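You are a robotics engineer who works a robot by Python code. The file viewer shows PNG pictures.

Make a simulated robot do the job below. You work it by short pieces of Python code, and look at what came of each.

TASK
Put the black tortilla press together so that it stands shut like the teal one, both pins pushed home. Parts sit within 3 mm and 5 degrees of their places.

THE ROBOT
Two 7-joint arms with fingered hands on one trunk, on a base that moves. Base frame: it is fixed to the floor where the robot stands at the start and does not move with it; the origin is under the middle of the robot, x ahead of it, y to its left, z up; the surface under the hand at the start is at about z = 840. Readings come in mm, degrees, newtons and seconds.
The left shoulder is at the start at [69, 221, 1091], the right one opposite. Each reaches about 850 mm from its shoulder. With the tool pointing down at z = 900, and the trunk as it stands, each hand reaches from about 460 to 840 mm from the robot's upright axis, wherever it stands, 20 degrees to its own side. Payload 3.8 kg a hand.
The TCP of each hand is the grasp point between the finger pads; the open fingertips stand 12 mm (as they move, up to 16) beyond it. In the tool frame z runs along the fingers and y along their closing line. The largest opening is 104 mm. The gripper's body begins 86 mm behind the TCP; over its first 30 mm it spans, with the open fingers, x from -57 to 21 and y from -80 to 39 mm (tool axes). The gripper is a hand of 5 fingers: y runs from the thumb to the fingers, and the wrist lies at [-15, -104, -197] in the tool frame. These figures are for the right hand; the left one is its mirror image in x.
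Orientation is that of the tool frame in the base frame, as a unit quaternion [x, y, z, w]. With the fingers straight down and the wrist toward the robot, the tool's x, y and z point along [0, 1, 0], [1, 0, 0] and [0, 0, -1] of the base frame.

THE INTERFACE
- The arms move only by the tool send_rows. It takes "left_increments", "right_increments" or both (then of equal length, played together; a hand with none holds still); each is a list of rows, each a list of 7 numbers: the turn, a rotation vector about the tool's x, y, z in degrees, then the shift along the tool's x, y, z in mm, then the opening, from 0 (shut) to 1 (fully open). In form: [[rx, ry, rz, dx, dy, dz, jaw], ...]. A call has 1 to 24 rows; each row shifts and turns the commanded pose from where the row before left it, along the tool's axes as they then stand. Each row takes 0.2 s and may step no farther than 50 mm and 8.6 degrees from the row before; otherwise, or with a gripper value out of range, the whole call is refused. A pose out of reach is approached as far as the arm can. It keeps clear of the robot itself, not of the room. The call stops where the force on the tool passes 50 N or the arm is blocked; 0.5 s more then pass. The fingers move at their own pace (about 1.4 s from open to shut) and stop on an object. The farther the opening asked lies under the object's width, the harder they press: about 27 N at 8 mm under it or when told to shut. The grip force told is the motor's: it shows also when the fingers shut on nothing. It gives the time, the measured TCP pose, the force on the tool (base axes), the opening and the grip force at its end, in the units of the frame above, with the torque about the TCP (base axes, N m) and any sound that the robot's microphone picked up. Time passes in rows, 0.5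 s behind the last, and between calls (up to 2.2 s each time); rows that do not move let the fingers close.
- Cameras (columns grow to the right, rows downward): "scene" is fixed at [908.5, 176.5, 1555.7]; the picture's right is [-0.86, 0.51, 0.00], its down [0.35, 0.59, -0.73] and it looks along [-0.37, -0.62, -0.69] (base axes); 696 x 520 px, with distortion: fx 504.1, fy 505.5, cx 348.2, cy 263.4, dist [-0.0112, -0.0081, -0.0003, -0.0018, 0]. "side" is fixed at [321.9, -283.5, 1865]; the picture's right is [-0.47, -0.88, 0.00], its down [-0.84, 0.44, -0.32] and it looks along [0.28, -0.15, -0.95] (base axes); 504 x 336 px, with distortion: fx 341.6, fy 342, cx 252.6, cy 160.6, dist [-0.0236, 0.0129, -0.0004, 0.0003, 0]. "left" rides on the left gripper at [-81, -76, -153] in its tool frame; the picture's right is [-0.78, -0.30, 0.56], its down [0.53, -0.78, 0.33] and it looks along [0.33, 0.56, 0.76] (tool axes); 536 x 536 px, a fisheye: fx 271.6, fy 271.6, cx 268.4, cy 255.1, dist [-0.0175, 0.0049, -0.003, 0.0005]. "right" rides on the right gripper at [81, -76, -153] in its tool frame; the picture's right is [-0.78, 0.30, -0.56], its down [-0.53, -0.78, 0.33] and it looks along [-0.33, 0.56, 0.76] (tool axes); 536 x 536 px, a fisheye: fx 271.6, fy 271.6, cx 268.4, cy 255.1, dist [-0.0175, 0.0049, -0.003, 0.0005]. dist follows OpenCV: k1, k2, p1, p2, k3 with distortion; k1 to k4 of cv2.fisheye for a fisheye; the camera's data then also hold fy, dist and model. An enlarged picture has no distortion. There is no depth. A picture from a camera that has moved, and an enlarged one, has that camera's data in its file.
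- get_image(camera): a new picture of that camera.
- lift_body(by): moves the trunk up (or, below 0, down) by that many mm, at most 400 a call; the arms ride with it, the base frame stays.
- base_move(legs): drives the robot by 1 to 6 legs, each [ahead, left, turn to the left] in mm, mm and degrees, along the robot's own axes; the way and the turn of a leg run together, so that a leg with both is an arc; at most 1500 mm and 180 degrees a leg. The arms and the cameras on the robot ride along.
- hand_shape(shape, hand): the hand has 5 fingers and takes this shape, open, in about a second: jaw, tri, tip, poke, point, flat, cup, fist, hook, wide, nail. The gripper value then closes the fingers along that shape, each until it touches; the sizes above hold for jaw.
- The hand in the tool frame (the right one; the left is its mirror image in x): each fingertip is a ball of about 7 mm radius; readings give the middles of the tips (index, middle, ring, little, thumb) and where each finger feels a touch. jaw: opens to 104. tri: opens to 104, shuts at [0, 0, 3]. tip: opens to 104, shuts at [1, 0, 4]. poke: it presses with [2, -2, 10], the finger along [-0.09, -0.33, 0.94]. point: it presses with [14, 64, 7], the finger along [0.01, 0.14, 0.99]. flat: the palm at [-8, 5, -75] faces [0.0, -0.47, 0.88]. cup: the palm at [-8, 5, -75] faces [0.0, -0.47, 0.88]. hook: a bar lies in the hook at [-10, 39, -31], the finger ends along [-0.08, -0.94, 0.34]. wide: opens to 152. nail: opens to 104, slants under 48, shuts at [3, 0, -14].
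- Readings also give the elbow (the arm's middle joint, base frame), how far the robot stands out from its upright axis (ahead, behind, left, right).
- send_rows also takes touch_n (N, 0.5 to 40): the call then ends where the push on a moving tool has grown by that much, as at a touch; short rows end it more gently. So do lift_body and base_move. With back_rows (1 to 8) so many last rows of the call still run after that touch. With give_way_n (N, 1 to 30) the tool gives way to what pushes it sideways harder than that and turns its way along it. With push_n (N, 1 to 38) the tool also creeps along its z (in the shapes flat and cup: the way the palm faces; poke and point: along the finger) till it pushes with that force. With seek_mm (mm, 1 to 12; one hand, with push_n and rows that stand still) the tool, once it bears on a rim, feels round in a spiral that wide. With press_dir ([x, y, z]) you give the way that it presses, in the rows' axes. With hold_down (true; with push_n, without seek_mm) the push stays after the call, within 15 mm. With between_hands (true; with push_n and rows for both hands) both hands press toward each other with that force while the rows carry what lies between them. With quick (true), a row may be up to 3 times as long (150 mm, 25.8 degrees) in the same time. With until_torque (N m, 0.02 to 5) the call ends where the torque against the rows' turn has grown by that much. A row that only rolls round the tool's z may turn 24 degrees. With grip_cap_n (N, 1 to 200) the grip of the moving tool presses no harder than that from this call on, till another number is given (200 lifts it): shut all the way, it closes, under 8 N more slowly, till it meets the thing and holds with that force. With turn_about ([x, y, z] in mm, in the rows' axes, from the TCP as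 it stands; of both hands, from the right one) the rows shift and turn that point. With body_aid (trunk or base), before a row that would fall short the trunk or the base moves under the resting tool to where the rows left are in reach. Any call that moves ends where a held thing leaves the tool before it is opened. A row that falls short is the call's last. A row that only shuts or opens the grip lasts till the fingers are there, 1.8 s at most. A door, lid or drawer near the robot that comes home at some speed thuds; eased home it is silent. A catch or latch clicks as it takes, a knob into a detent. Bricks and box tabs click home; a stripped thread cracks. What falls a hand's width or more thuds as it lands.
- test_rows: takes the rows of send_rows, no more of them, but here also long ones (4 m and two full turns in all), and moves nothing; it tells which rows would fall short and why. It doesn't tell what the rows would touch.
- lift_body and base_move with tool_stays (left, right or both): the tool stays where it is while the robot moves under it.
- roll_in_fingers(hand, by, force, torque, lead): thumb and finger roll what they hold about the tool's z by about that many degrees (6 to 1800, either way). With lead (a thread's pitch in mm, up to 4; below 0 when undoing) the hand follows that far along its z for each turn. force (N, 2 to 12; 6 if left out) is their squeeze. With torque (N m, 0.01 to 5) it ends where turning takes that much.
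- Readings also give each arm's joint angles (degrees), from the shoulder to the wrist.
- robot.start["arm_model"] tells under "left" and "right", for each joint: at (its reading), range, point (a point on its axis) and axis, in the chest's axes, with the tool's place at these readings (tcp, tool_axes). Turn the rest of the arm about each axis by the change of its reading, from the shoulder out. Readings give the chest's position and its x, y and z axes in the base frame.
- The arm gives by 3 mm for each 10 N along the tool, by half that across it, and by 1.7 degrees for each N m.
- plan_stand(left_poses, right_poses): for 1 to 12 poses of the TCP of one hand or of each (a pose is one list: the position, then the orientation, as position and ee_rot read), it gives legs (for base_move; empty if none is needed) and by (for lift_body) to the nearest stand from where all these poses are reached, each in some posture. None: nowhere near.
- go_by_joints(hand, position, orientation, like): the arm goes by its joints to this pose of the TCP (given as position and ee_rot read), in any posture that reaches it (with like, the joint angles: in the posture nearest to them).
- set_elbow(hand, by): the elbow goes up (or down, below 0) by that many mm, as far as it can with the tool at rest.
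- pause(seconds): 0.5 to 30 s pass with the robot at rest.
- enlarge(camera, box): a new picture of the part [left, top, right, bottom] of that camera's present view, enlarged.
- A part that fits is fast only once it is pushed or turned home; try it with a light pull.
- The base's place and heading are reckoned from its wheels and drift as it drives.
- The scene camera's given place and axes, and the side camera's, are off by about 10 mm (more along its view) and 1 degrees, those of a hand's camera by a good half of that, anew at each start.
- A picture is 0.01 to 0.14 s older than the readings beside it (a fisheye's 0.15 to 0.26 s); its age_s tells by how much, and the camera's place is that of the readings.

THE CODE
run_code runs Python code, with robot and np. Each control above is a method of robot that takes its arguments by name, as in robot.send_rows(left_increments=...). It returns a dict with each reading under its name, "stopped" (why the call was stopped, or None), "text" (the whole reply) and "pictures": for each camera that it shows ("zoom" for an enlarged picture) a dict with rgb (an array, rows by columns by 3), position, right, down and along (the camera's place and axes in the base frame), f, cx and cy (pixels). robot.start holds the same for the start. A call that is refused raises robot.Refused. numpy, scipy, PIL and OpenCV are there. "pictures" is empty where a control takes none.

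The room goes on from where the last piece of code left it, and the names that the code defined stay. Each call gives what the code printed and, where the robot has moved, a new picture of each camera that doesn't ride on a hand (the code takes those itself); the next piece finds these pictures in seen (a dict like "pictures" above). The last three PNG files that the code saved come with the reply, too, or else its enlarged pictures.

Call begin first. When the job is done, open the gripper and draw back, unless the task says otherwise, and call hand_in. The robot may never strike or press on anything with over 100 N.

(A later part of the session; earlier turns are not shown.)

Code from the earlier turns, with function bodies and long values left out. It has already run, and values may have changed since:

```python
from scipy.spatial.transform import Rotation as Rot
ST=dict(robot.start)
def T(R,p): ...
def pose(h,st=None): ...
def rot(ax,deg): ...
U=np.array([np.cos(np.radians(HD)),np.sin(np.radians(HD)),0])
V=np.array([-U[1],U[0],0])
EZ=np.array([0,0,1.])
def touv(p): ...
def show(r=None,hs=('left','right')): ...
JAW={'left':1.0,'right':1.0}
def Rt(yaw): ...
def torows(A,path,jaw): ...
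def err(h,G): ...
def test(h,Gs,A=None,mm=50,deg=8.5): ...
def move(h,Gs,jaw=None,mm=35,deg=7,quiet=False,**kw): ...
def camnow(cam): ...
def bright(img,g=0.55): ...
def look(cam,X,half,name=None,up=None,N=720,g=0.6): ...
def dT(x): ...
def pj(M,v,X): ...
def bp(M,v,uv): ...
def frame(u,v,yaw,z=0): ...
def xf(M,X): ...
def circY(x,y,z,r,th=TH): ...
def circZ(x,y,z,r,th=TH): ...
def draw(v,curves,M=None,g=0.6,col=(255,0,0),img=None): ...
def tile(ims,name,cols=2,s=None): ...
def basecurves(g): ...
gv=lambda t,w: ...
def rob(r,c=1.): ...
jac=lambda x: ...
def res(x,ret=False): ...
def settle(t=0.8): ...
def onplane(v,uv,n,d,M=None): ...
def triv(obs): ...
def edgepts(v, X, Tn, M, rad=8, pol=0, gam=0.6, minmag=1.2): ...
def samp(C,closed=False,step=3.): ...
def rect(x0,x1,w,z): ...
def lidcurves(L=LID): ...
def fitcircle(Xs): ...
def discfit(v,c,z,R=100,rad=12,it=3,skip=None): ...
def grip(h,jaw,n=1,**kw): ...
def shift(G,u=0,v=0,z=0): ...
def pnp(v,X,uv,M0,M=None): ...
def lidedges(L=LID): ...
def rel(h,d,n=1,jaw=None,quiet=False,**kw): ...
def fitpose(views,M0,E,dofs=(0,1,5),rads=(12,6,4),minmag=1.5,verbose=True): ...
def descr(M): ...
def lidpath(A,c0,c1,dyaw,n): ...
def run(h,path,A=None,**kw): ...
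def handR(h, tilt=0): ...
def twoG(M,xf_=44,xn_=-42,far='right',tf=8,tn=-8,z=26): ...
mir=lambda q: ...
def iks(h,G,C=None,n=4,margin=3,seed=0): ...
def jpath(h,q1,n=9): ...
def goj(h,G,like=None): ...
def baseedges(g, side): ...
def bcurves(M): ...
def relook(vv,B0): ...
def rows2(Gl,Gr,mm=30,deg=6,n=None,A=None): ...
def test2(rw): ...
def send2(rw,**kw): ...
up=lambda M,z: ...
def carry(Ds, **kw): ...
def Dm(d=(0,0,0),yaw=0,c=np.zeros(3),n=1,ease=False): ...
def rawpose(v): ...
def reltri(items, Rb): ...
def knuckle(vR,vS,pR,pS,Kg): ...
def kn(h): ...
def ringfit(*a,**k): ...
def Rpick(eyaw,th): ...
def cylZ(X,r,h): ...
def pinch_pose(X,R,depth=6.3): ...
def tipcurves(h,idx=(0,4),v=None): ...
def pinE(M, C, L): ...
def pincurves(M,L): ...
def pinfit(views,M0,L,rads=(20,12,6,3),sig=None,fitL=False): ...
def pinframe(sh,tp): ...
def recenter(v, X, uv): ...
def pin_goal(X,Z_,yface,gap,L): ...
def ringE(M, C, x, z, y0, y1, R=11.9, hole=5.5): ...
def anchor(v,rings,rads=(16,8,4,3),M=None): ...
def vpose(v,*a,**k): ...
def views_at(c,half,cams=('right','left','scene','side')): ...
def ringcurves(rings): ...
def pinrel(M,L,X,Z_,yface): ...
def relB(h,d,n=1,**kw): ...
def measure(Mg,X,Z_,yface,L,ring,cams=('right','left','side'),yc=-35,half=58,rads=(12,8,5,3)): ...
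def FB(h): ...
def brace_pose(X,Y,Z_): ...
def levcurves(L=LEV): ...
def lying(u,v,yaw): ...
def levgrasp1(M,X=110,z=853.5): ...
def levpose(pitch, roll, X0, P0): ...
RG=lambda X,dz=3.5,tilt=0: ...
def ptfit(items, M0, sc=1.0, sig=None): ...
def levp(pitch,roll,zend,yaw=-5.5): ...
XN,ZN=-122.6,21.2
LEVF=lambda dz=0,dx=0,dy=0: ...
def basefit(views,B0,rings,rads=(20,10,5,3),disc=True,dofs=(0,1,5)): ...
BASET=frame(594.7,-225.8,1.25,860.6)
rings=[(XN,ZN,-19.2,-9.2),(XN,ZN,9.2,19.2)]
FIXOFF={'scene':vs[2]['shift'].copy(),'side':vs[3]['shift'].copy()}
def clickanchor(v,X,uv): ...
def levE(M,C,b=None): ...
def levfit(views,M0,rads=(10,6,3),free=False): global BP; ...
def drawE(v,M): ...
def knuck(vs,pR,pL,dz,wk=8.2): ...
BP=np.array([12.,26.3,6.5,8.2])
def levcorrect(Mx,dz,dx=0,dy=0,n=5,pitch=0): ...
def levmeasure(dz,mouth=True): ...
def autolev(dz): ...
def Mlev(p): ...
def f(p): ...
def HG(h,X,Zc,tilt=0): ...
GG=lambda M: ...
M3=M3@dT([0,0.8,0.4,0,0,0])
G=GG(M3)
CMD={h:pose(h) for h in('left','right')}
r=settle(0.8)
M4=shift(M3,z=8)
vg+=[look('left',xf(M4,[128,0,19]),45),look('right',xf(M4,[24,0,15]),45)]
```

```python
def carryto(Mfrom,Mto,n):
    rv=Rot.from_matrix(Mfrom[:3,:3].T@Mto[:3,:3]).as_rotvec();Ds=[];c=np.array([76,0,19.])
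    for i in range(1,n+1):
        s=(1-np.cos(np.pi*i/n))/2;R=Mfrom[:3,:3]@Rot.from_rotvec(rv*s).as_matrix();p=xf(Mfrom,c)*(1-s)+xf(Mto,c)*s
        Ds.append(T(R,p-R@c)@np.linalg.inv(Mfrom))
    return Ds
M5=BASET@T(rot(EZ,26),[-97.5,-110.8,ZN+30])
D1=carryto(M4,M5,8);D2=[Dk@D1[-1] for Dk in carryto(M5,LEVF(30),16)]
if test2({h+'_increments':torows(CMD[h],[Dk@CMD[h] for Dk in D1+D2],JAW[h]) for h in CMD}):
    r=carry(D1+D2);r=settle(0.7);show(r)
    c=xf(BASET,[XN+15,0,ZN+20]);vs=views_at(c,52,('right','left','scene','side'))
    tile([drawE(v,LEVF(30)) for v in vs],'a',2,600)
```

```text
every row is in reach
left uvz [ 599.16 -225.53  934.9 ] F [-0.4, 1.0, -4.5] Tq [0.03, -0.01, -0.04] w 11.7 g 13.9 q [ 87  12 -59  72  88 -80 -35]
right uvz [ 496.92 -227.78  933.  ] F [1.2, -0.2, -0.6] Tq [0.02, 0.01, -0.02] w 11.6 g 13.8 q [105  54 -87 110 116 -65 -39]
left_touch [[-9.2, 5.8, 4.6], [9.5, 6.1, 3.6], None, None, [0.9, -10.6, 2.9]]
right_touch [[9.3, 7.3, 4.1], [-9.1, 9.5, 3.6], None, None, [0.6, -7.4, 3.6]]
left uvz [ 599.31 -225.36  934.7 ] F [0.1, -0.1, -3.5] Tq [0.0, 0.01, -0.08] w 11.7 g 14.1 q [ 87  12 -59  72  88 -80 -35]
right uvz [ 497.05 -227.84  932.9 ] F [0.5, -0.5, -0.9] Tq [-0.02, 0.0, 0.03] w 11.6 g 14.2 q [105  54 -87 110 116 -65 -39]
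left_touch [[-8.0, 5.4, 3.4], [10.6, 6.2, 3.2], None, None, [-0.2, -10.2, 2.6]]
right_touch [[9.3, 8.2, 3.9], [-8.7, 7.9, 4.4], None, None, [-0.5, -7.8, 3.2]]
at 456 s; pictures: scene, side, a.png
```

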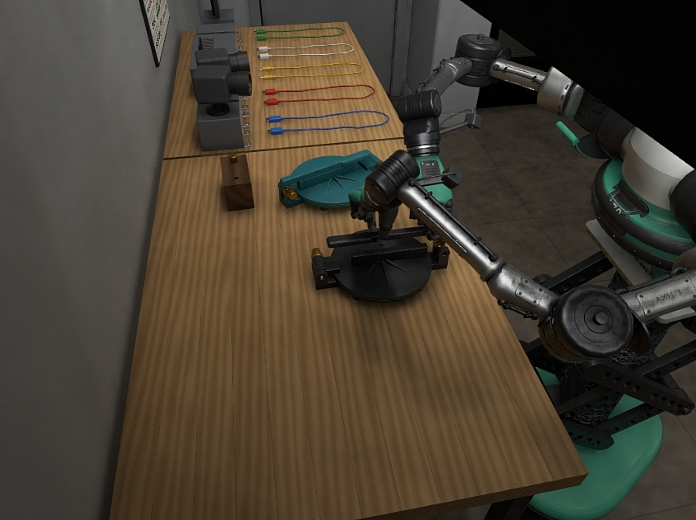

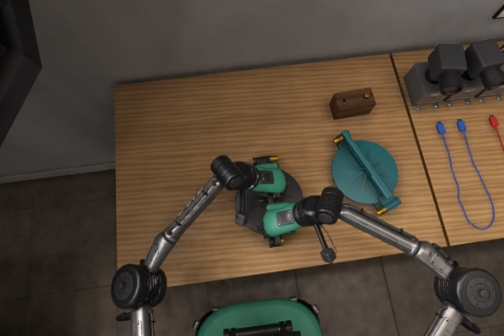

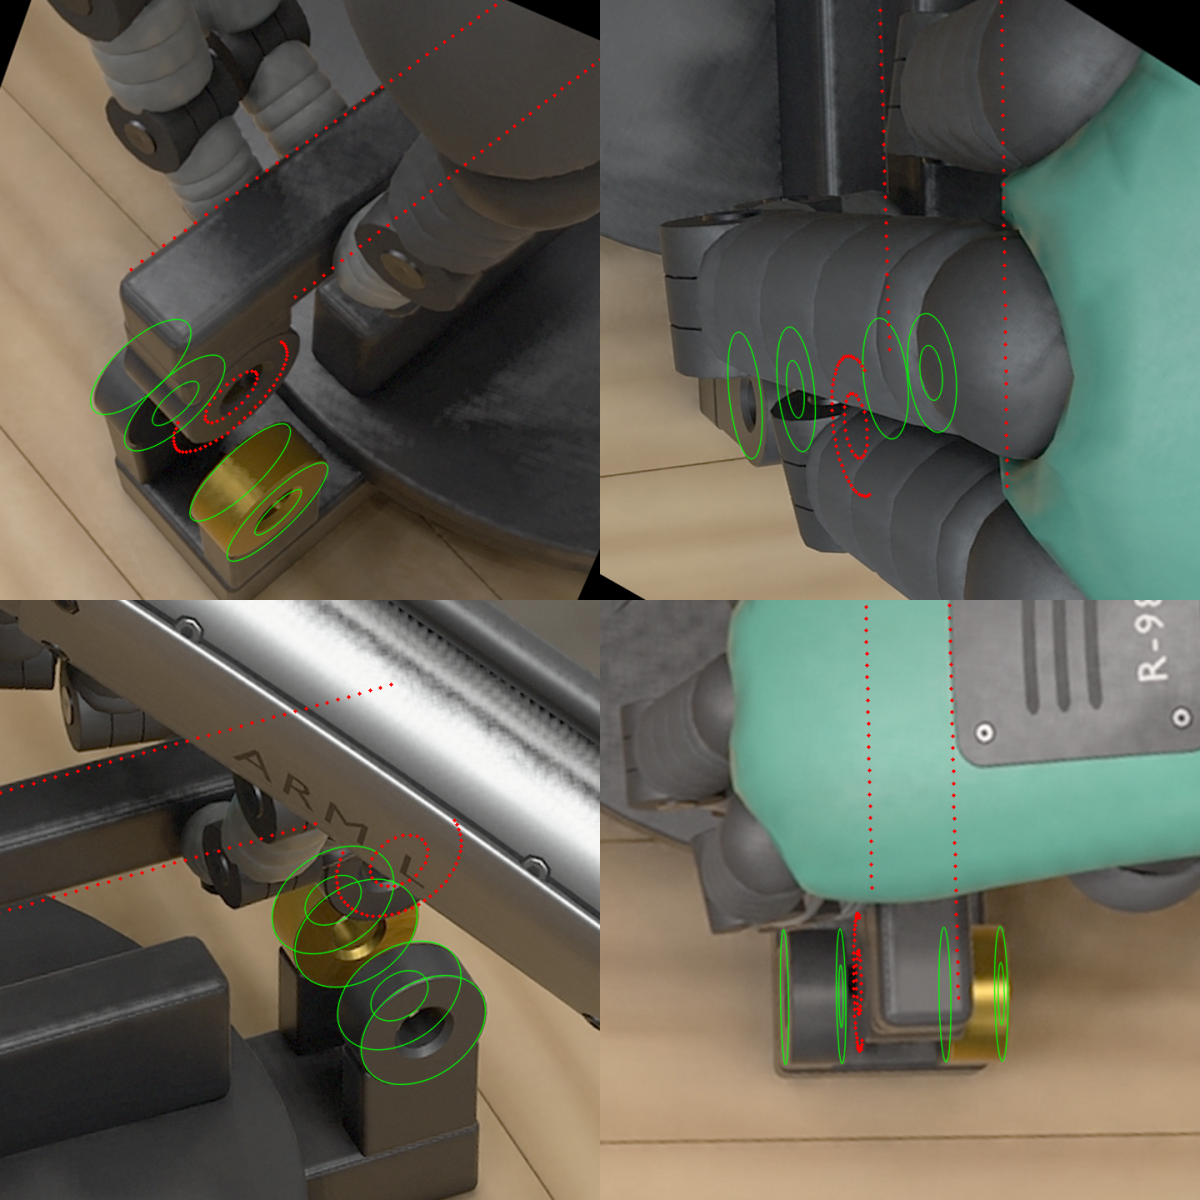

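```python
print(FIXOFF)
r=carry(Dm((-2,1.5,0),n=3,ease=True)); settle(1.0)
Kc=xf(BASET,[XN,0,ZN+15])
vs=views_at(Kc,55,('right','side','scene'))
ims=[]
for v in vs:
    try: print(v['cam'],anchor(v,rings))
    except Exception as e: print(e)
    ims.append(drawE(v,LEVF(30)))
tile(ims,'a',3,600)
```

```text
{'scene': array([ 2.25, -2.84,  2.3 ]), 'side': array([-9.54, -0.94, -3.53])}
left uvz [ 598.15 -224.31  934.4 ] F [-0.7, -0.1, -4.7] Tq [-0.01, 0.01, -0.04] w 11.7 g 13.9 q [ 87  12 -59  73  88 -81 -34]
right uvz [ 495.67 -226.23  933.8 ] F [0.5, 0.0, -0.9] Tq [0.02, 0.0, 0.01] w 11.6 g 14.2 q [105  54 -86 111 116 -65 -39]
left_touch [[-9.8, 6.5, 3.7], [9.5, 6.1, 3.3], None, None, [0.1, -9.9, 2.5]]
right_touch [[9.0, 8.3, 4.0], [-8.7, 8.2, 3.6], None, None, [0.2, -8.2, 3.1]]
right [-0.13 -0.06 -0.06]
side [0.63 0.42 0.02]
scene [-0.31 -0.08  0.23]
at 458 s; pictures: scene, side, a.png
```

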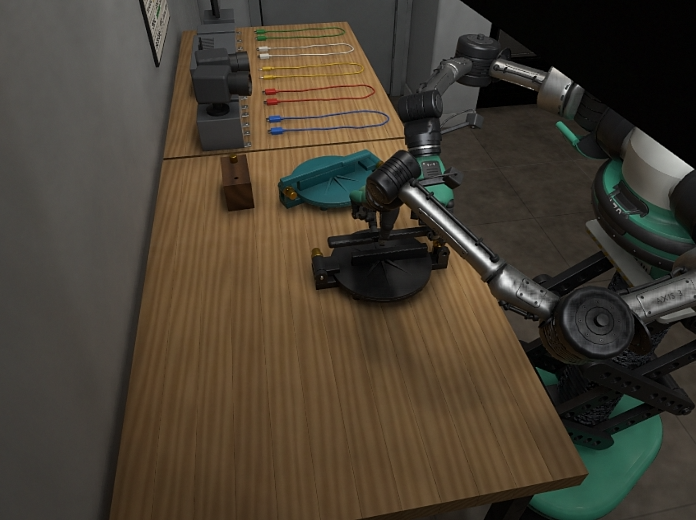

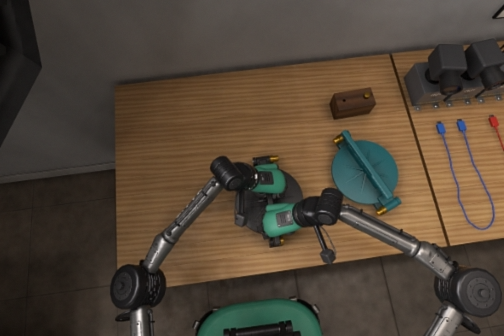

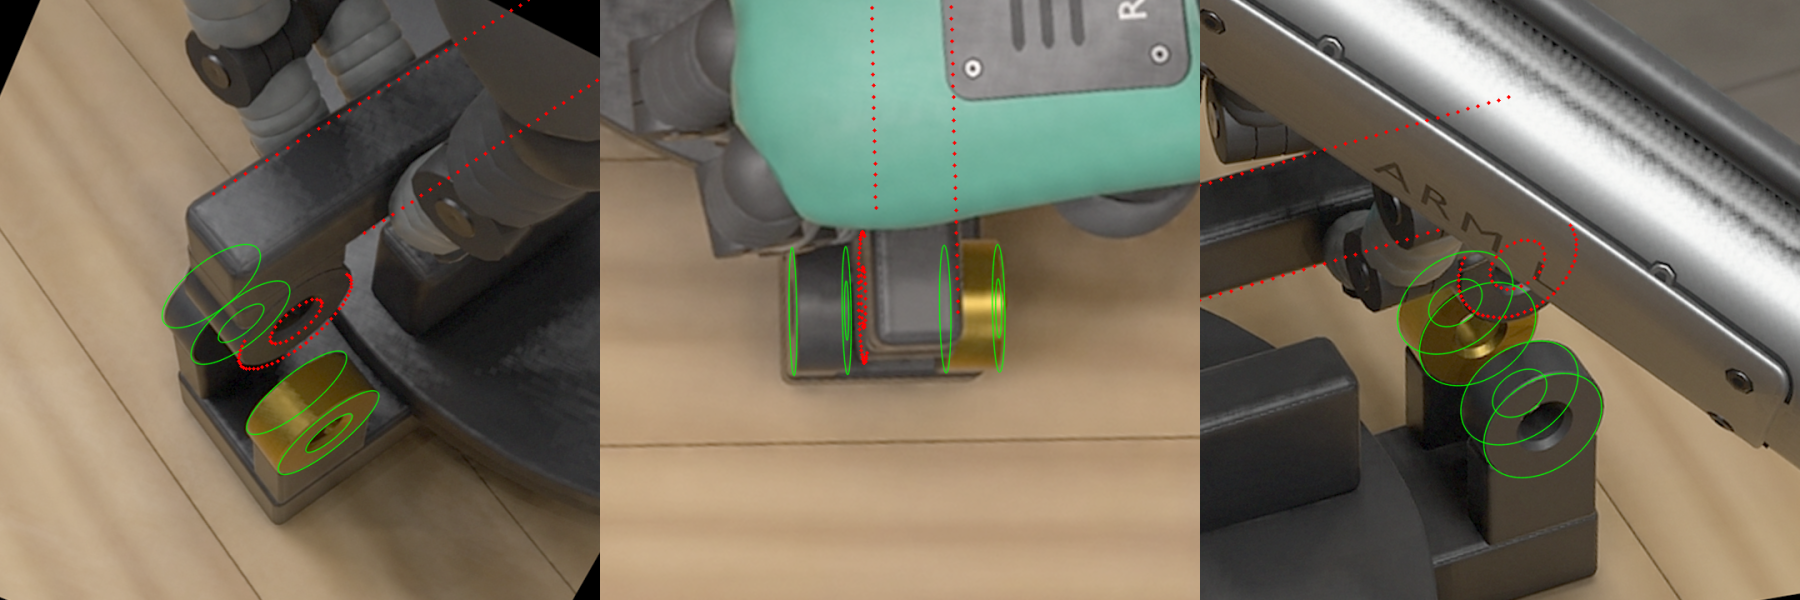

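```python
r=carry(Dm((0,0.3,-14),n=7),touch_n=3); settle(1.0); show()
Kc=xf(BASET,[XN,0,ZN+8])
vs=views_at(Kc,45,('right','side'))
ims=[]
for v in vs:
    print(v['cam'],anchor(v,rings))
    ims.append(drawE(v,LEVF(16)))
tile(ims,'a',2,720)
```

```text
left uvz [ 596.65 -224.03  921.6 ] F [-2.6, 0.7, -4.3] Tq [0.0, 0.01, 0.0] w 12.1 g 13.8 q [ 86  13 -60  73  87 -80 -35]
right uvz [ 496.34 -226.83  919.3 ] F [2.5, -1.1, -1.4] Tq [0.03, 0.0, -0.01] w 10.9 g 13.9 q [104  54 -87 111 114 -64 -39]
left_touch [[-9.4, 6.2, 3.4], [9.7, 7.4, 2.7], None, None, [0.5, -10.1, 2.6]]
right_touch [[9.4, 8.2, 3.8], [-9.2, 7.8, 3.8], None, None, [-0.4, -7.8, 2.6]]
left uvz [ 596.69 -224.12  921.7 ] F [-1.9, 1.1, -2.4] Tq [-0.01, 0.04, 0.0] w 12.1 g 13.9 q [ 86  13 -60  73  87 -80 -35]
right uvz [ 496.34 -226.83  919.3 ] F [1.7, -1.3, -1.0] Tq [0.03, 0.01, 0.0] w 10.9 g 13.5 q [104  54 -87 111 114 -64 -39]
right [-0.44  0.49  0.07]
side [0.83 0.21 0.05]
at 461 s; pictures: scene, side, a.png
```

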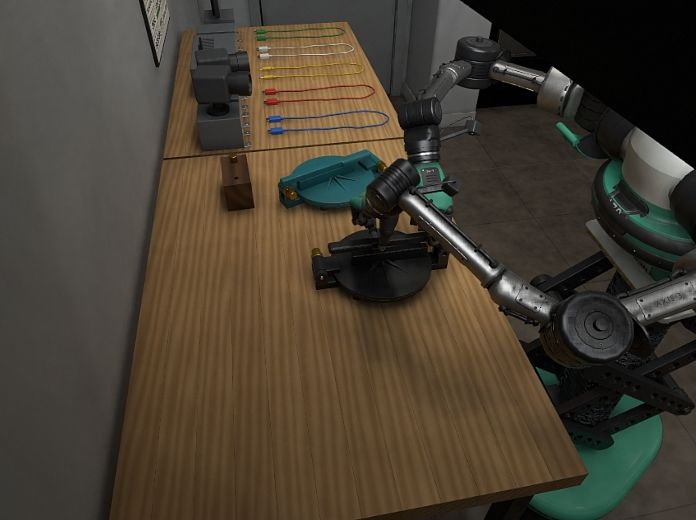

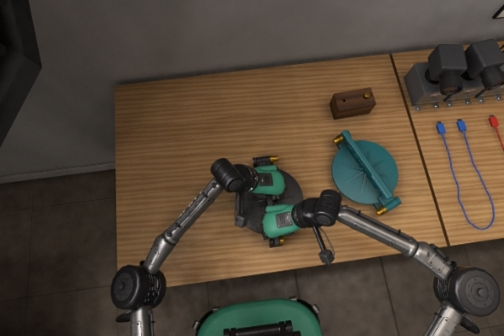

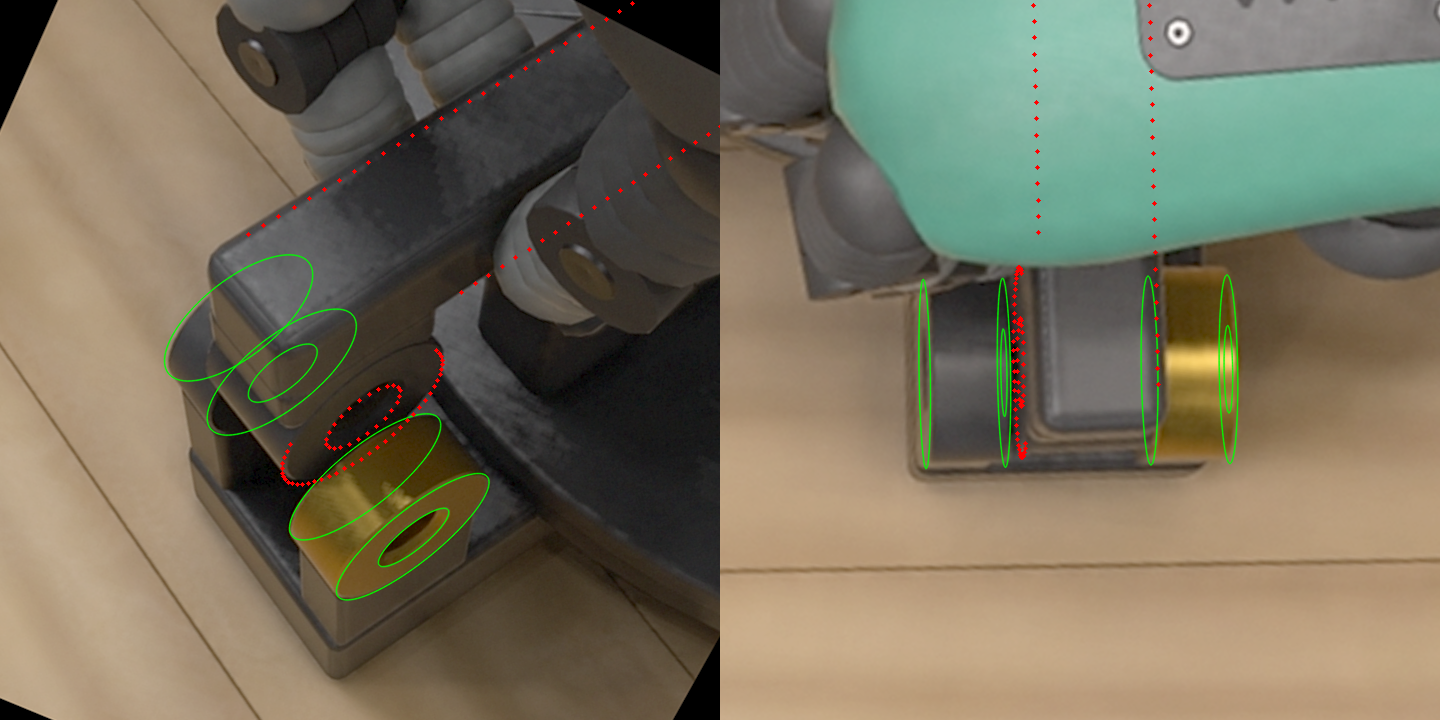

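```python
r=carry(Dm((0,0,-12),n=8),touch_n=3); settle(1.0); show()
Kc=xf(BASET,[XN,0,ZN+4])
vs=views_at(Kc,40,('right','side'))
ims=[]
for v in vs:
    print(v['cam'],anchor(v,rings))
    ims.append(drawE(v,LEVF(4)))
v=views_at(xf(BASET,[20,0,35]),130,('scene',))[0]; ims.append(drawE(v,LEVF(4)))
v=views_at(xf(BASET,[60,0,35]),90,('left',))[0]; ims.append(drawE(v,LEVF(4)))
tile(ims,'a',2,720)
```

```text
left uvz [ 597.46 -223.07  907.9 ] F [-3.1, 0.1, -3.5] Tq [-0.02, 0.04, -0.01] w 12.1 g 14.2 q [ 84  13 -60  74  86 -79 -35]
right uvz [ 495.21 -226.41  908.3 ] F [1.5, -0.8, -1.0] Tq [0.04, 0.0, 0.03] w 10.9 g 14.0 q [104  54 -89 111 114 -62 -40]
left_touch [[-9.1, 6.1, 3.9], [9.7, 6.0, 2.7], None, None, [1.2, -9.8, 4.0]]
right_touch [[8.9, 8.3, 3.6], [-8.6, 7.9, 4.9], None, None, [0.1, -8.4, 3.7]]
left uvz [ 597.46 -223.07  908.1 ] F [-1.7, 0.3, -3.5] Tq [-0.02, 0.05, 0.02] w 12.1 g 13.5 q [ 84  13 -60  74  86 -79 -35]
right uvz [ 495.21 -226.41  908.4 ] F [1.8, -0.3, -1.4] Tq [0.07, 0.01, 0.01] w 10.9 g 14.2 q [104  54 -89 111 114 -62 -40]
right [-0.49 -0.2  -0.25]
side [0.82 0.35 0.04]
at 464 s; pictures: scene, side, a.png
```

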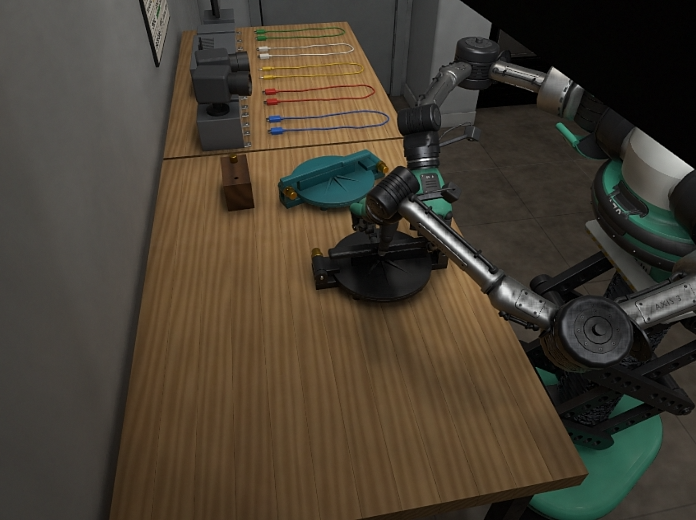

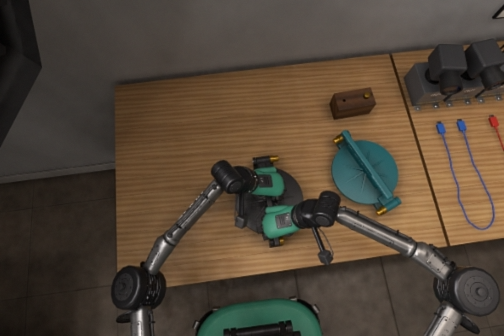

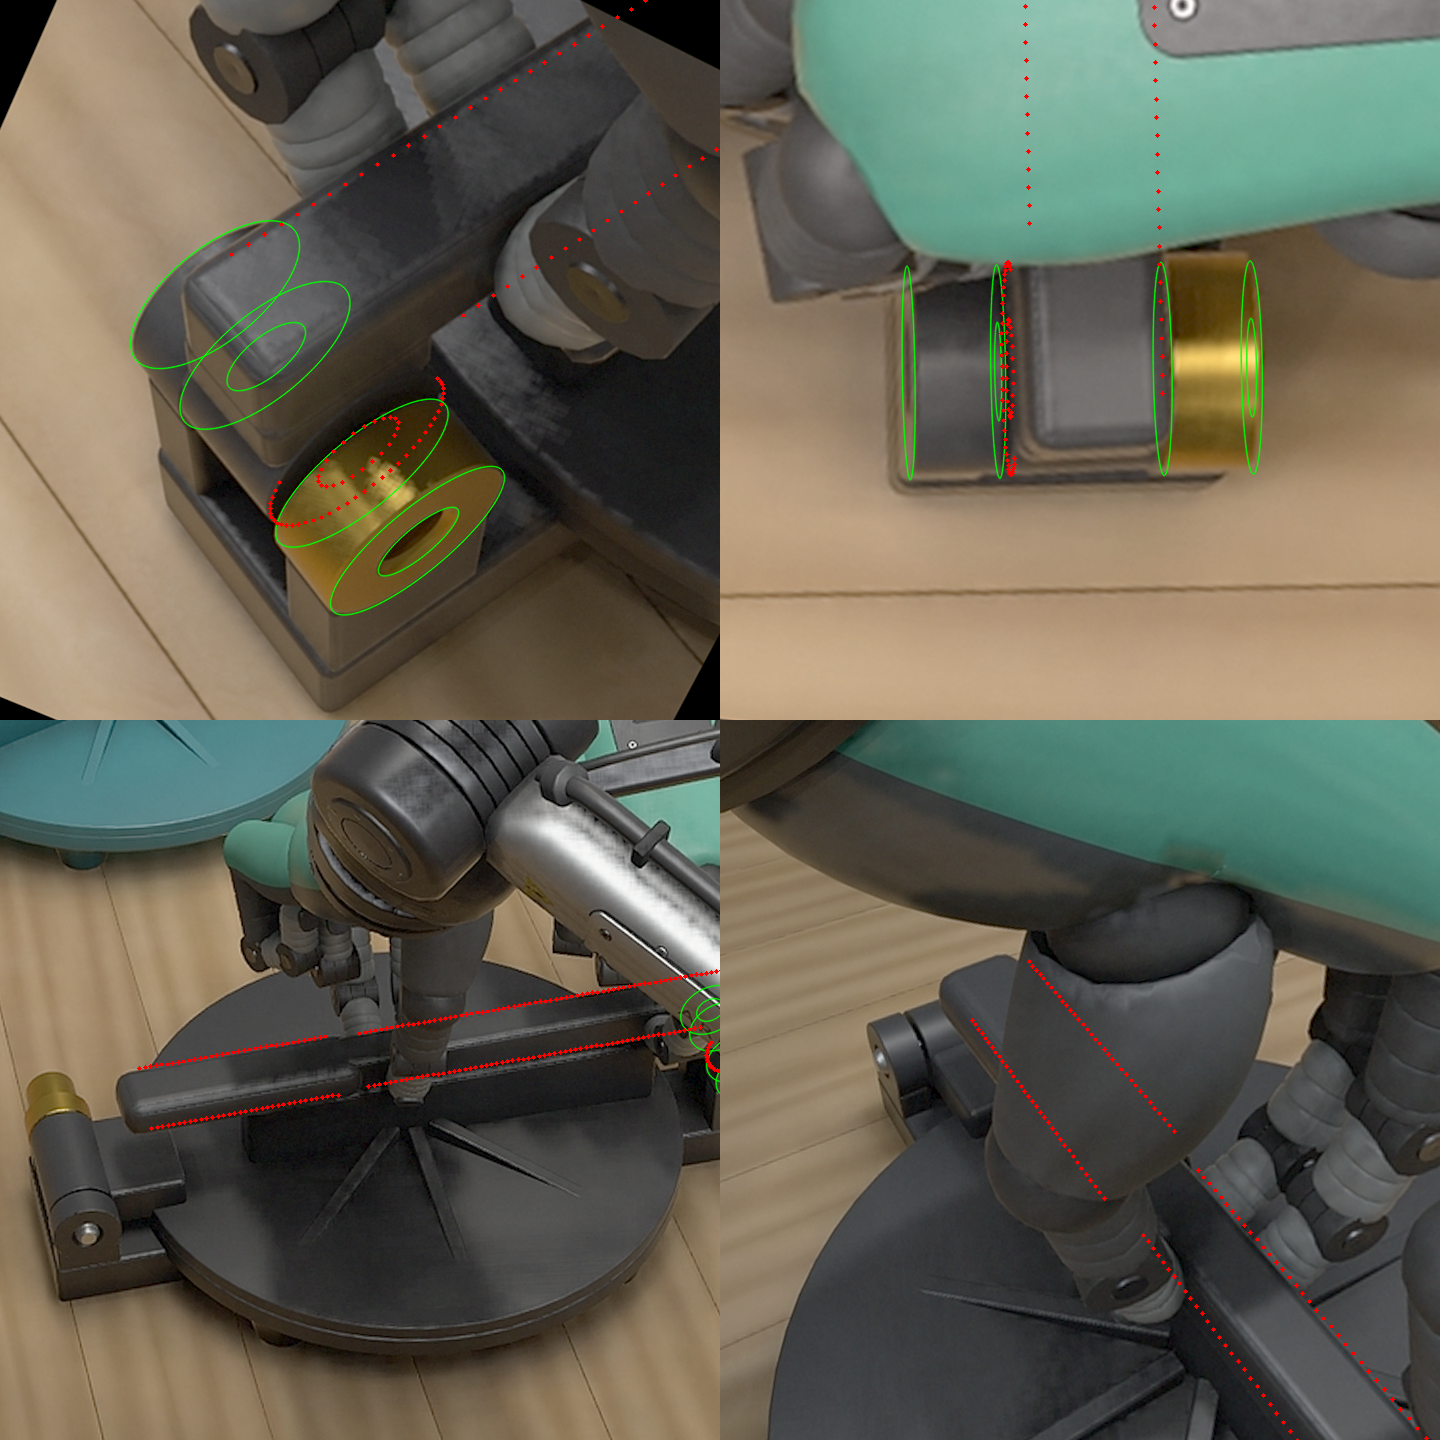

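```python
for k in range(4):
    r=carry(Dm((0,0,-1.5),n=2)); settle(0.8)
    fl=np.array(ST['left_contact_force']);fr=np.array(ST['right_contact_force'])
    print(k,'L',fl,'R',fr,'sum',fl+fr)
    if (fl+fr)[2]>0.0: break
Kc=xf(BASET,[XN,0,ZN+4])
vs=views_at(Kc,40,('right','side'))
ims=[]
for v in vs:
    print(v['cam'],anchor(v,rings))
    ims.append(drawE(v,LEVF(0)))
v=views_at(xf(BASET,[20,0,35]),130,('scene',))[0]; ims.append(drawE(v,LEVF(0)))
v=views_at(xf(BASET,[-30,0,35]),70,('left',))[0]; ims.append(drawE(v,LEVF(0)))
tile(ims,'a',2,720)
```

```text
left uvz [ 599.09 -223.41  907.9 ] F [-0.1, 0.2, -2.5] Tq [-0.02, -0.01, 0.0] w 12.1 g 14.6 q [ 84  13 -60  74  86 -79 -36]
right uvz [ 495.24 -227.04  906.4 ] F [2.2, -0.5, -0.8] Tq [0.05, 0.03, 0.02] w 10.9 g 14.3 q [104  54 -89 111 114 -62 -40]
left_touch [[-9.2, 5.9, 4.1], [9.8, 5.3, 2.7], None, None, [1.6, -9.7, 3.1]]
right_touch [[8.6, 7.9, 3.7], [-9.3, 7.6, 4.0], None, None, [0.3, -7.1, 3.1]]
0 L [-0.2  0.4 -3.2] R [ 0.9 -0.3 -1.2] sum [ 0.7  0.1 -4.4]
left uvz [ 596.82 -223.64  906.7 ] F [-1.3, 0.3, -3.4] Tq [-0.01, 0.05, 0.02] w 11.6 g 14.3 q [ 84  13 -60  74  86 -78 -36]
right uvz [ 494.28 -226.23  905.5 ] F [1.0, -1.1, -1.3] Tq [-0.01, 0.02, 0.04] w 10.9 g 14.4 q [103  54 -89 111 114 -62 -40]
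left_touch [[-7.5, 6.2, 3.9], [9.6, 5.9, 3.1], None, None, [1.2, -10.1, 3.1]]
right_touch [[8.7, 8.5, 4.4], [-8.8, 8.2, 4.4], None, None, [0.3, -7.5, 2.8]]
1 L [-1.6  0.8 -4.3] R [ 2.3 -0.8 -1.2] sum [ 0.7  0.  -5.5]
left uvz [ 597.29 -224.85  905.  ] F [-0.5, 0.0, -3.3] Tq [-0.02, 0.03, -0.03] w 11.6 g 14.3 q [ 84  13 -60  74  86 -78 -36]
right uvz [ 495.36 -226.24  903.7 ] F [0.8, -0.6, 1.0] Tq [0.01, 0.0, 0.04] w 10.9 g 14.2 q [103  54 -89 111 114 -62 -40]
left_touch [[-7.2, 6.6, 3.9], [9.5, 6.6, 3.4], None, None, [0.6, -9.1, 2.9]]
right_touch [[8.3, 8.0, 3.7], [-9.2, 7.9, 4.2], None, None, [-0.7, -7.5, 2.6]]
2 L [ 0.2  0.5 -1.8] R [ 1.6 -0.9  1.1] sum [ 1.8 -0.4 -0.7]
left uvz [ 597.2  -224.89  904.8 ] F [-1.9, -0.8, 0.4] Tq [-0.04, 0.0, -0.01] w 11.7 g 14.5 q [ 84  13 -60  74  86 -78 -36]
right uvz [ 495.26 -226.28  903.5 ] F [1.2, -1.9, 2.7] Tq [-0.01, -0.02, 0.04] w 10.9 g 14.4 q [103  54 -89 111 114 -62 -40]
left_touch [[-7.4, 7.1, 3.5], [10.1, 5.9, 4.7], None, None, [1.0, -10.5, 2.5]]
right_touch [[9.0, 8.0, 4.4], [-8.9, 8.3, 3.3], None, None, [0.1, -7.9, 3.7]]
3 L [-2.8 -1.2  0.5] R [ 2.7 -1.3  3.2] sum [-0.1 -2.5  3.7]
right [-0.99  0.45 -0.14]
side [0.88 0.26 0.05]
at 470 s; pictures: scene, side, a.png
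```

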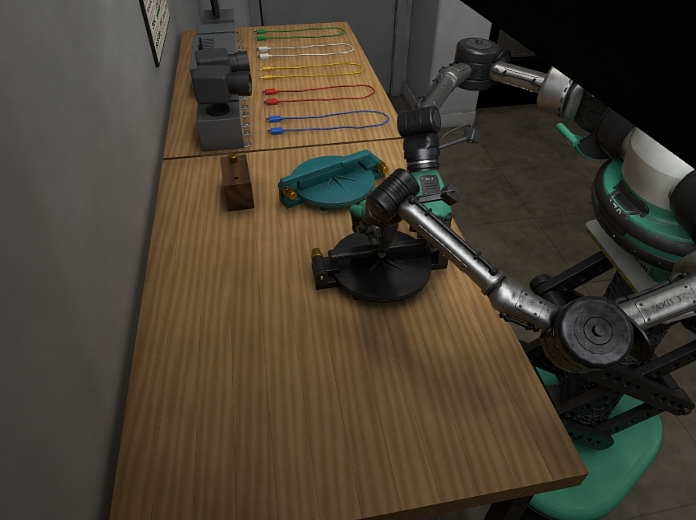

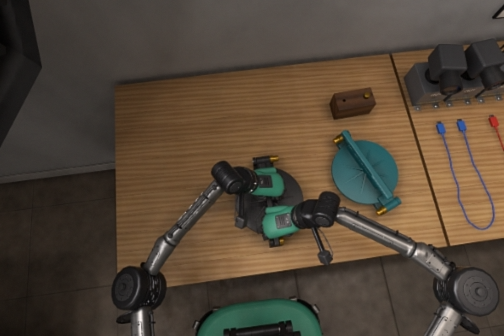

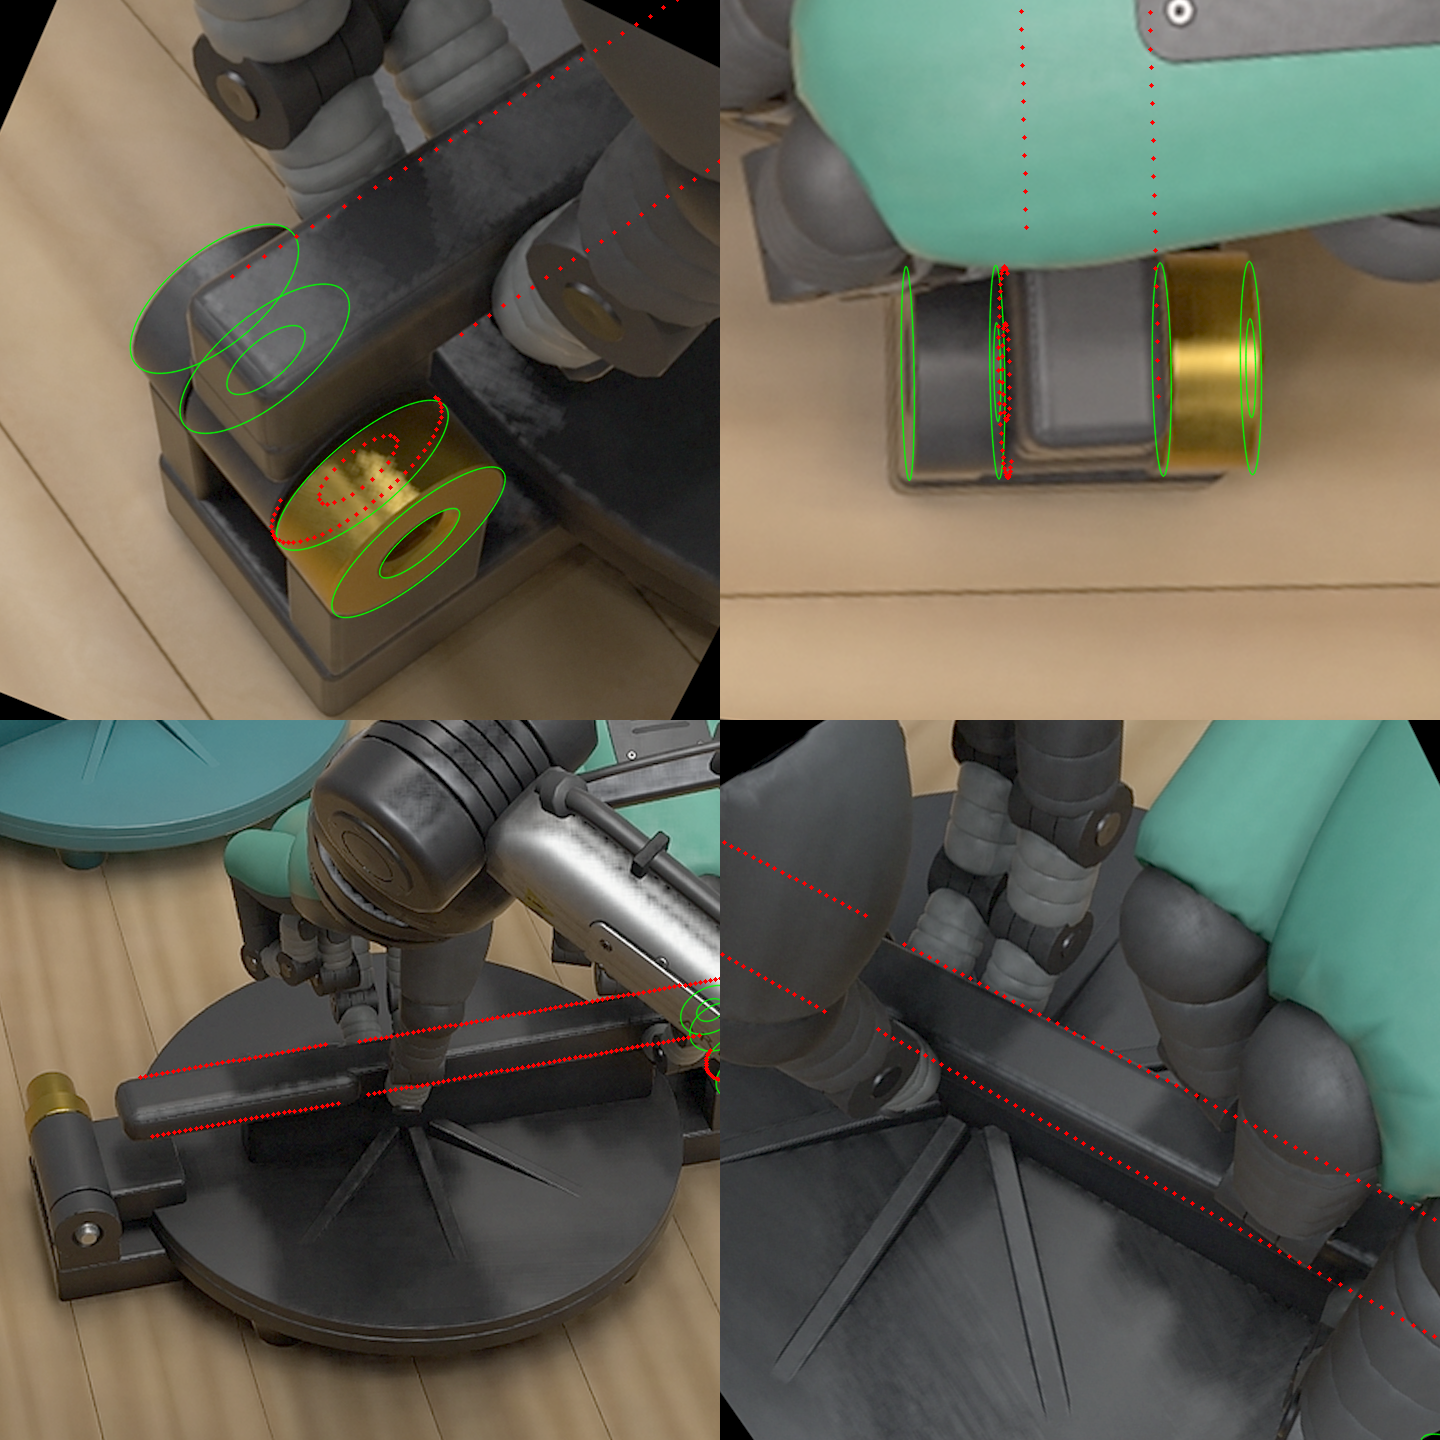

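```python
Kc=xf(BASET,[XN,0,ZN+4])
vs=views_at(Kc,24,('right','side'))
tile([bright(v['rgb'],0.45) for v in vs],'a',2,720)
print(touv(vpose(vs[0])[:3,3]), xf(np.linalg.inv(BASET),vpose(vs[0])[:3,3]))
print(BP)
```

```text
[ 422.48 -303.99 1056.61] [-173.88  -74.41  196.01]
[12.  26.3  6.5  8.2]
at 470 s; pictures: a.png
```

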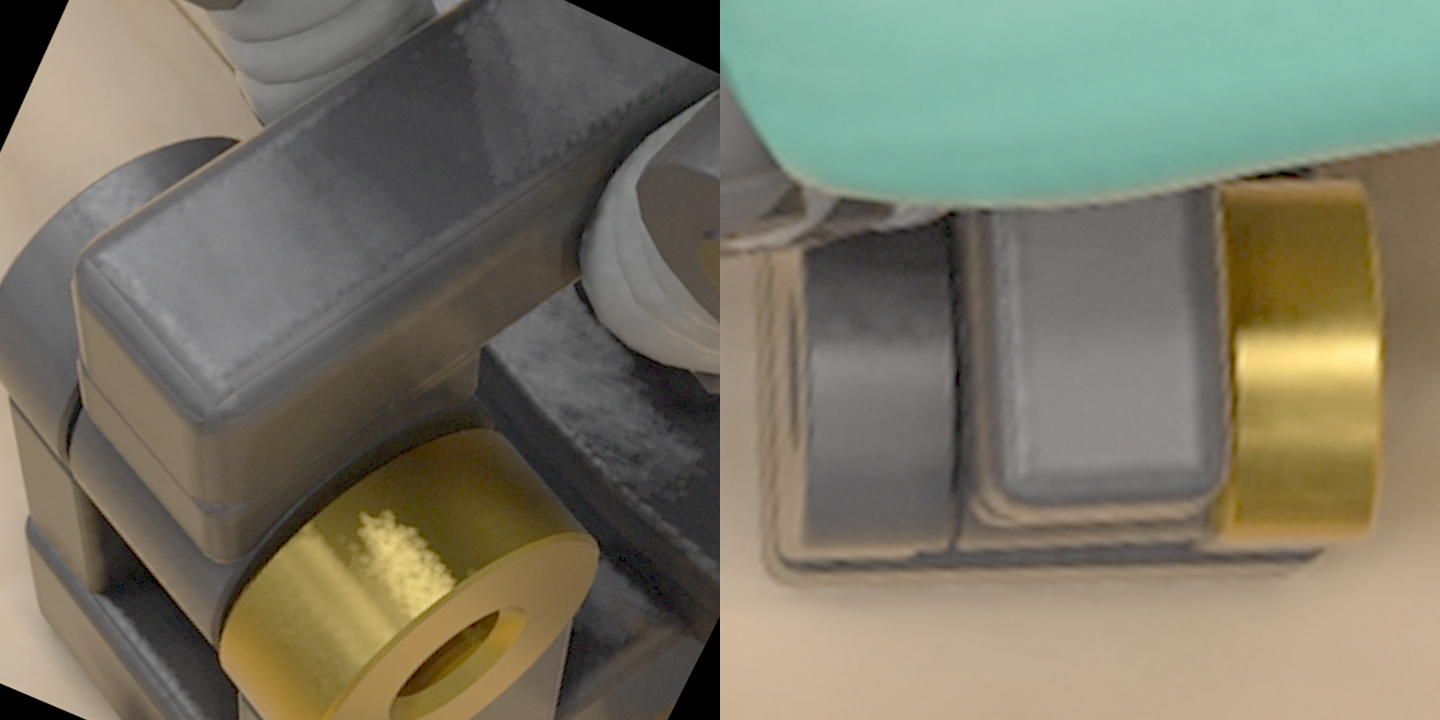

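```python
r=carry(Dm((0,0,0.6),n=1)); settle(0.6)
for j in (0.07,0.11,0.16,0.24,0.32):
    grip('right',j,2)
settle(0.6);show()
rel('right',(0,0,35),5); settle(0.8)
vs=views_at(Kc,28,('right','side'))
tile([bright(v['rgb'],0.45) for v in vs],'a',2,720)
```

```text
left uvz [ 597.28 -224.54  904.8 ] F [-1.4, -0.4, -0.9] Tq [-0.02, 0.03, -0.01] w 11.8 g 13.8 q [ 84  13 -60  74  86 -78 -36]
right uvz [ 495.26 -226.28  903.5 ] F [2.5, -1.7, 3.1] Tq [0.0, 0.02, 0.02] w 10.9 g 13.6 q [103  54 -89 111 114 -62 -40]
left_touch [[-7.9, 7.1, 4.2], [10.3, 6.5, 3.6], None, None, [0.5, -10.2, 3.5]]
right_touch [[8.2, 7.7, 3.8], [-9.3, 8.2, 2.5], None, None, [-0.9, -8.8, 2.7]]
right uvz [ 495.62 -226.36  903.8 ] F [-0.4, 0.1, -0.9] Tq [-0.03, 0.02, 0.01] w 11.2 g 13.6 q [103  54 -89 111 114 -62 -40]
left_touch [[-7.8, 6.9, 4.5], [10.2, 5.9, 3.3], None, None, [1.5, -10.6, 3.0]]
right_touch [[8.2, 8.3, 4.4], [-8.6, 9.0, 4.3], None, None, [0.5, -8.0, 1.9]]
   tips [[8.2, 13.3, 4.2], [-7.9, 13.1, 4.0], [-24.5, -4.9, -64.6], [-36.4, -5.2, -71.1], [-1.0, -12.4, 2.9]]
right uvz [ 495.23 -226.18  903.8 ] F [-0.7, -0.2, 0.1] Tq [0.0, 0.01, 0.02] w 11.5 g 0.1 q [103  54 -89 111 114 -62 -40]
left_touch [[-8.3, 6.9, 3.8], [10.2, 6.4, 4.5], None, None, [0.8, -10.0, 3.4]]
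right_touch [[7.5, 8.3, 3.9], [-8.1, 8.2, 5.2], None, None, [-0.8, -7.7, 2.9]]
   tips [[8.2, 13.6, 3.7], [-7.9, 13.7, 4.9], [-24.5, -4.9, -64.6], [-36.4, -5.2, -71.1], [-1.5, -14.5, 3.3]]
right uvz [ 495.39 -226.33  903.5 ] F [-0.1, -0.2, 0.4] Tq [0.0, -0.01, 0.01] w 16.5 g 0.0 q [103  54 -89 111 114 -62 -40]
left_touch [[-8.3, 5.6, 3.8], [9.6, 5.8, 5.5], None, None, [1.1, -9.7, 2.7]]
   tips [[8.0, 14.8, 4.0], [-8.4, 14.7, 4.7], [-24.5, -4.9, -64.6], [-36.4, -5.2, -71.1], [0.1, -14.7, 2.9]]
right uvz [ 495.62 -226.36  903.4 ] F [0.4, 0.1, -0.5] Tq [0.01, -0.02, 0.01] w 24.0 g 0.0 q [103  54 -89 111 114 -62 -40]
left_touch [[-9.4, 6.9, 3.9], [8.9, 6.8, 4.3], None, None, [0.8, -9.6, 3.4]]
   tips [[8.5, 19.1, 4.4], [-8.9, 20.1, 4.0], [-25.1, -7.3, -56.3], [-37.3, -7.8, -61.6], [-0.1, -20.0, 3.1]]
right uvz [ 495.23 -226.18  903.6 ] F [-0.3, 0.1, 0.8] Tq [-0.01, -0.02, 0.04] w 31.7 g 0.0 q [103  54 -89 111 114 -62 -40]
left_touch [[-9.4, 7.0, 3.2], [10.0, 7.6, 4.9], None, None, [1.5, -10.2, 2.8]]
   tips [[8.5, 23.6, 3.8], [-8.7, 23.4, 3.7], [-24.9, -6.8, -54.9], [-36.3, -8.7, -62.0], [0.3, -23.5, 3.5]]
left uvz [ 598.45 -223.12  904.9 ] F [0.4, -0.3, -1.8] Tq [-0.02, 0.03, -0.01] w 12.1 g 13.6 q [ 84  13 -60  74  86 -78 -36]
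right uvz [ 495.49 -226.3   903.5 ] F [0.2, 0.7, -0.4] Tq [0.02, 0.01, 0.03] w 31.7 g 0.1 q [103  54 -89 111 114 -62 -40]
right uvz [ 494.49 -225.93  937.5 ] F [-0.8, 0.8, 0.0] Tq [-0.01, 0.04, -0.01] w 31.7 g 0.0 q [106  54 -86 111 116 -65 -38]
left_touch [[-9.1, 7.0, 5.0], [8.8, 5.7, 3.9], None, None, [1.7, -9.4, 2.8]]
at 479 s; pictures: scene, side, a.png
```

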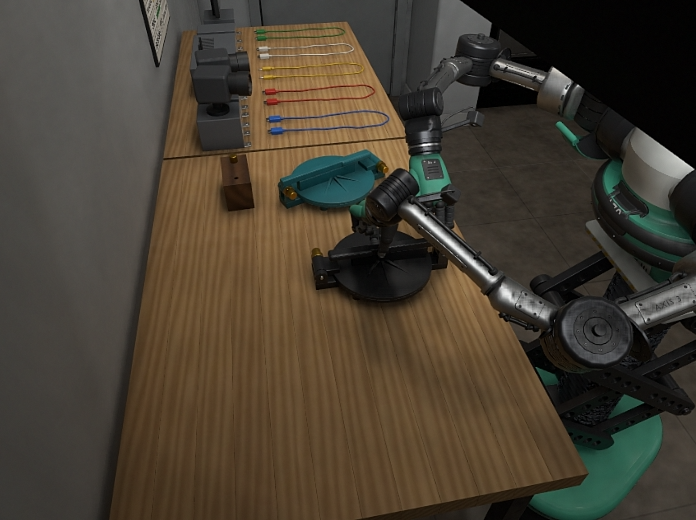

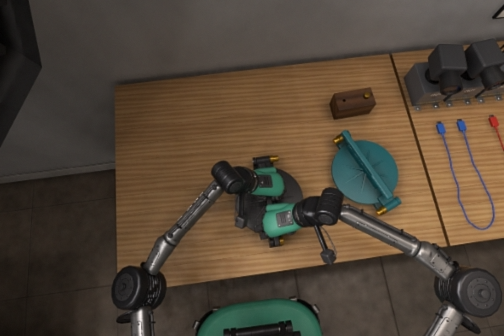

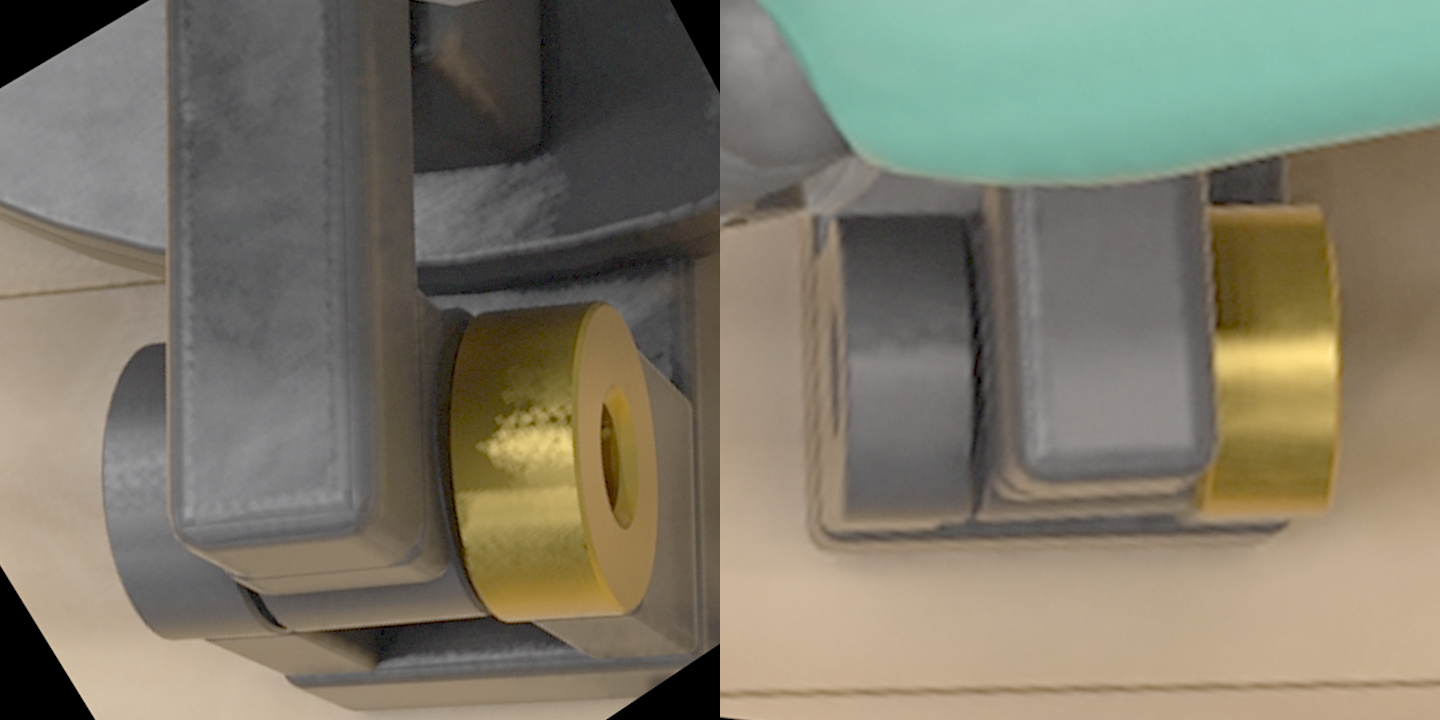

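```python
rel('right',(0,0,30),3); settle(0.8)
cpos=camnow('right')['position']; print(xf(np.linalg.inv(BASET),cpos))
want=xf(BASET,[XN,0,0]); d=touv(want-cpos); print(d)
print(touv(ST['left_position']), touv(ST['right_position']))
print(ST['left_elbow'] if 'left_elbow' in ST else [k for k in ST])
print(pose('right')[:3,:3].T@np.array([U,V,EZ]).T)
print(pose('left')[:3,:3].T@np.array([U,V,EZ]).T)
```

```text
right uvz [ 494.83 -225.7   969.1 ] F [-0.1, -0.3, 0.6] Tq [-0.03, 0.01, -0.01] w 31.7 g 0.1 q [108  53 -84 110 118 -69 -37]
left_touch [[-9.4, 7.7, 6.2], [7.9, 5.7, 4.1], None, None, [-1.2, -10.3, 2.9]]
[-180.92  -73.36  260.74]
[  56.7    74.61 -260.74]
[ 598.48 -223.21  905.  ] [ 494.96 -225.75  968.8 ]
[406.4, -37.1, 1009.8]
[[-1.   -0.02 -0.  ]
 [-0.02  1.   -0.01]
 [ 0.01 -0.01 -1.  ]]
[[ 1.    0.02  0.  ]
 [ 0.02 -1.   -0.  ]
 [ 0.    0.   -1.  ]]
at 481 s; pictures: scene, side
```

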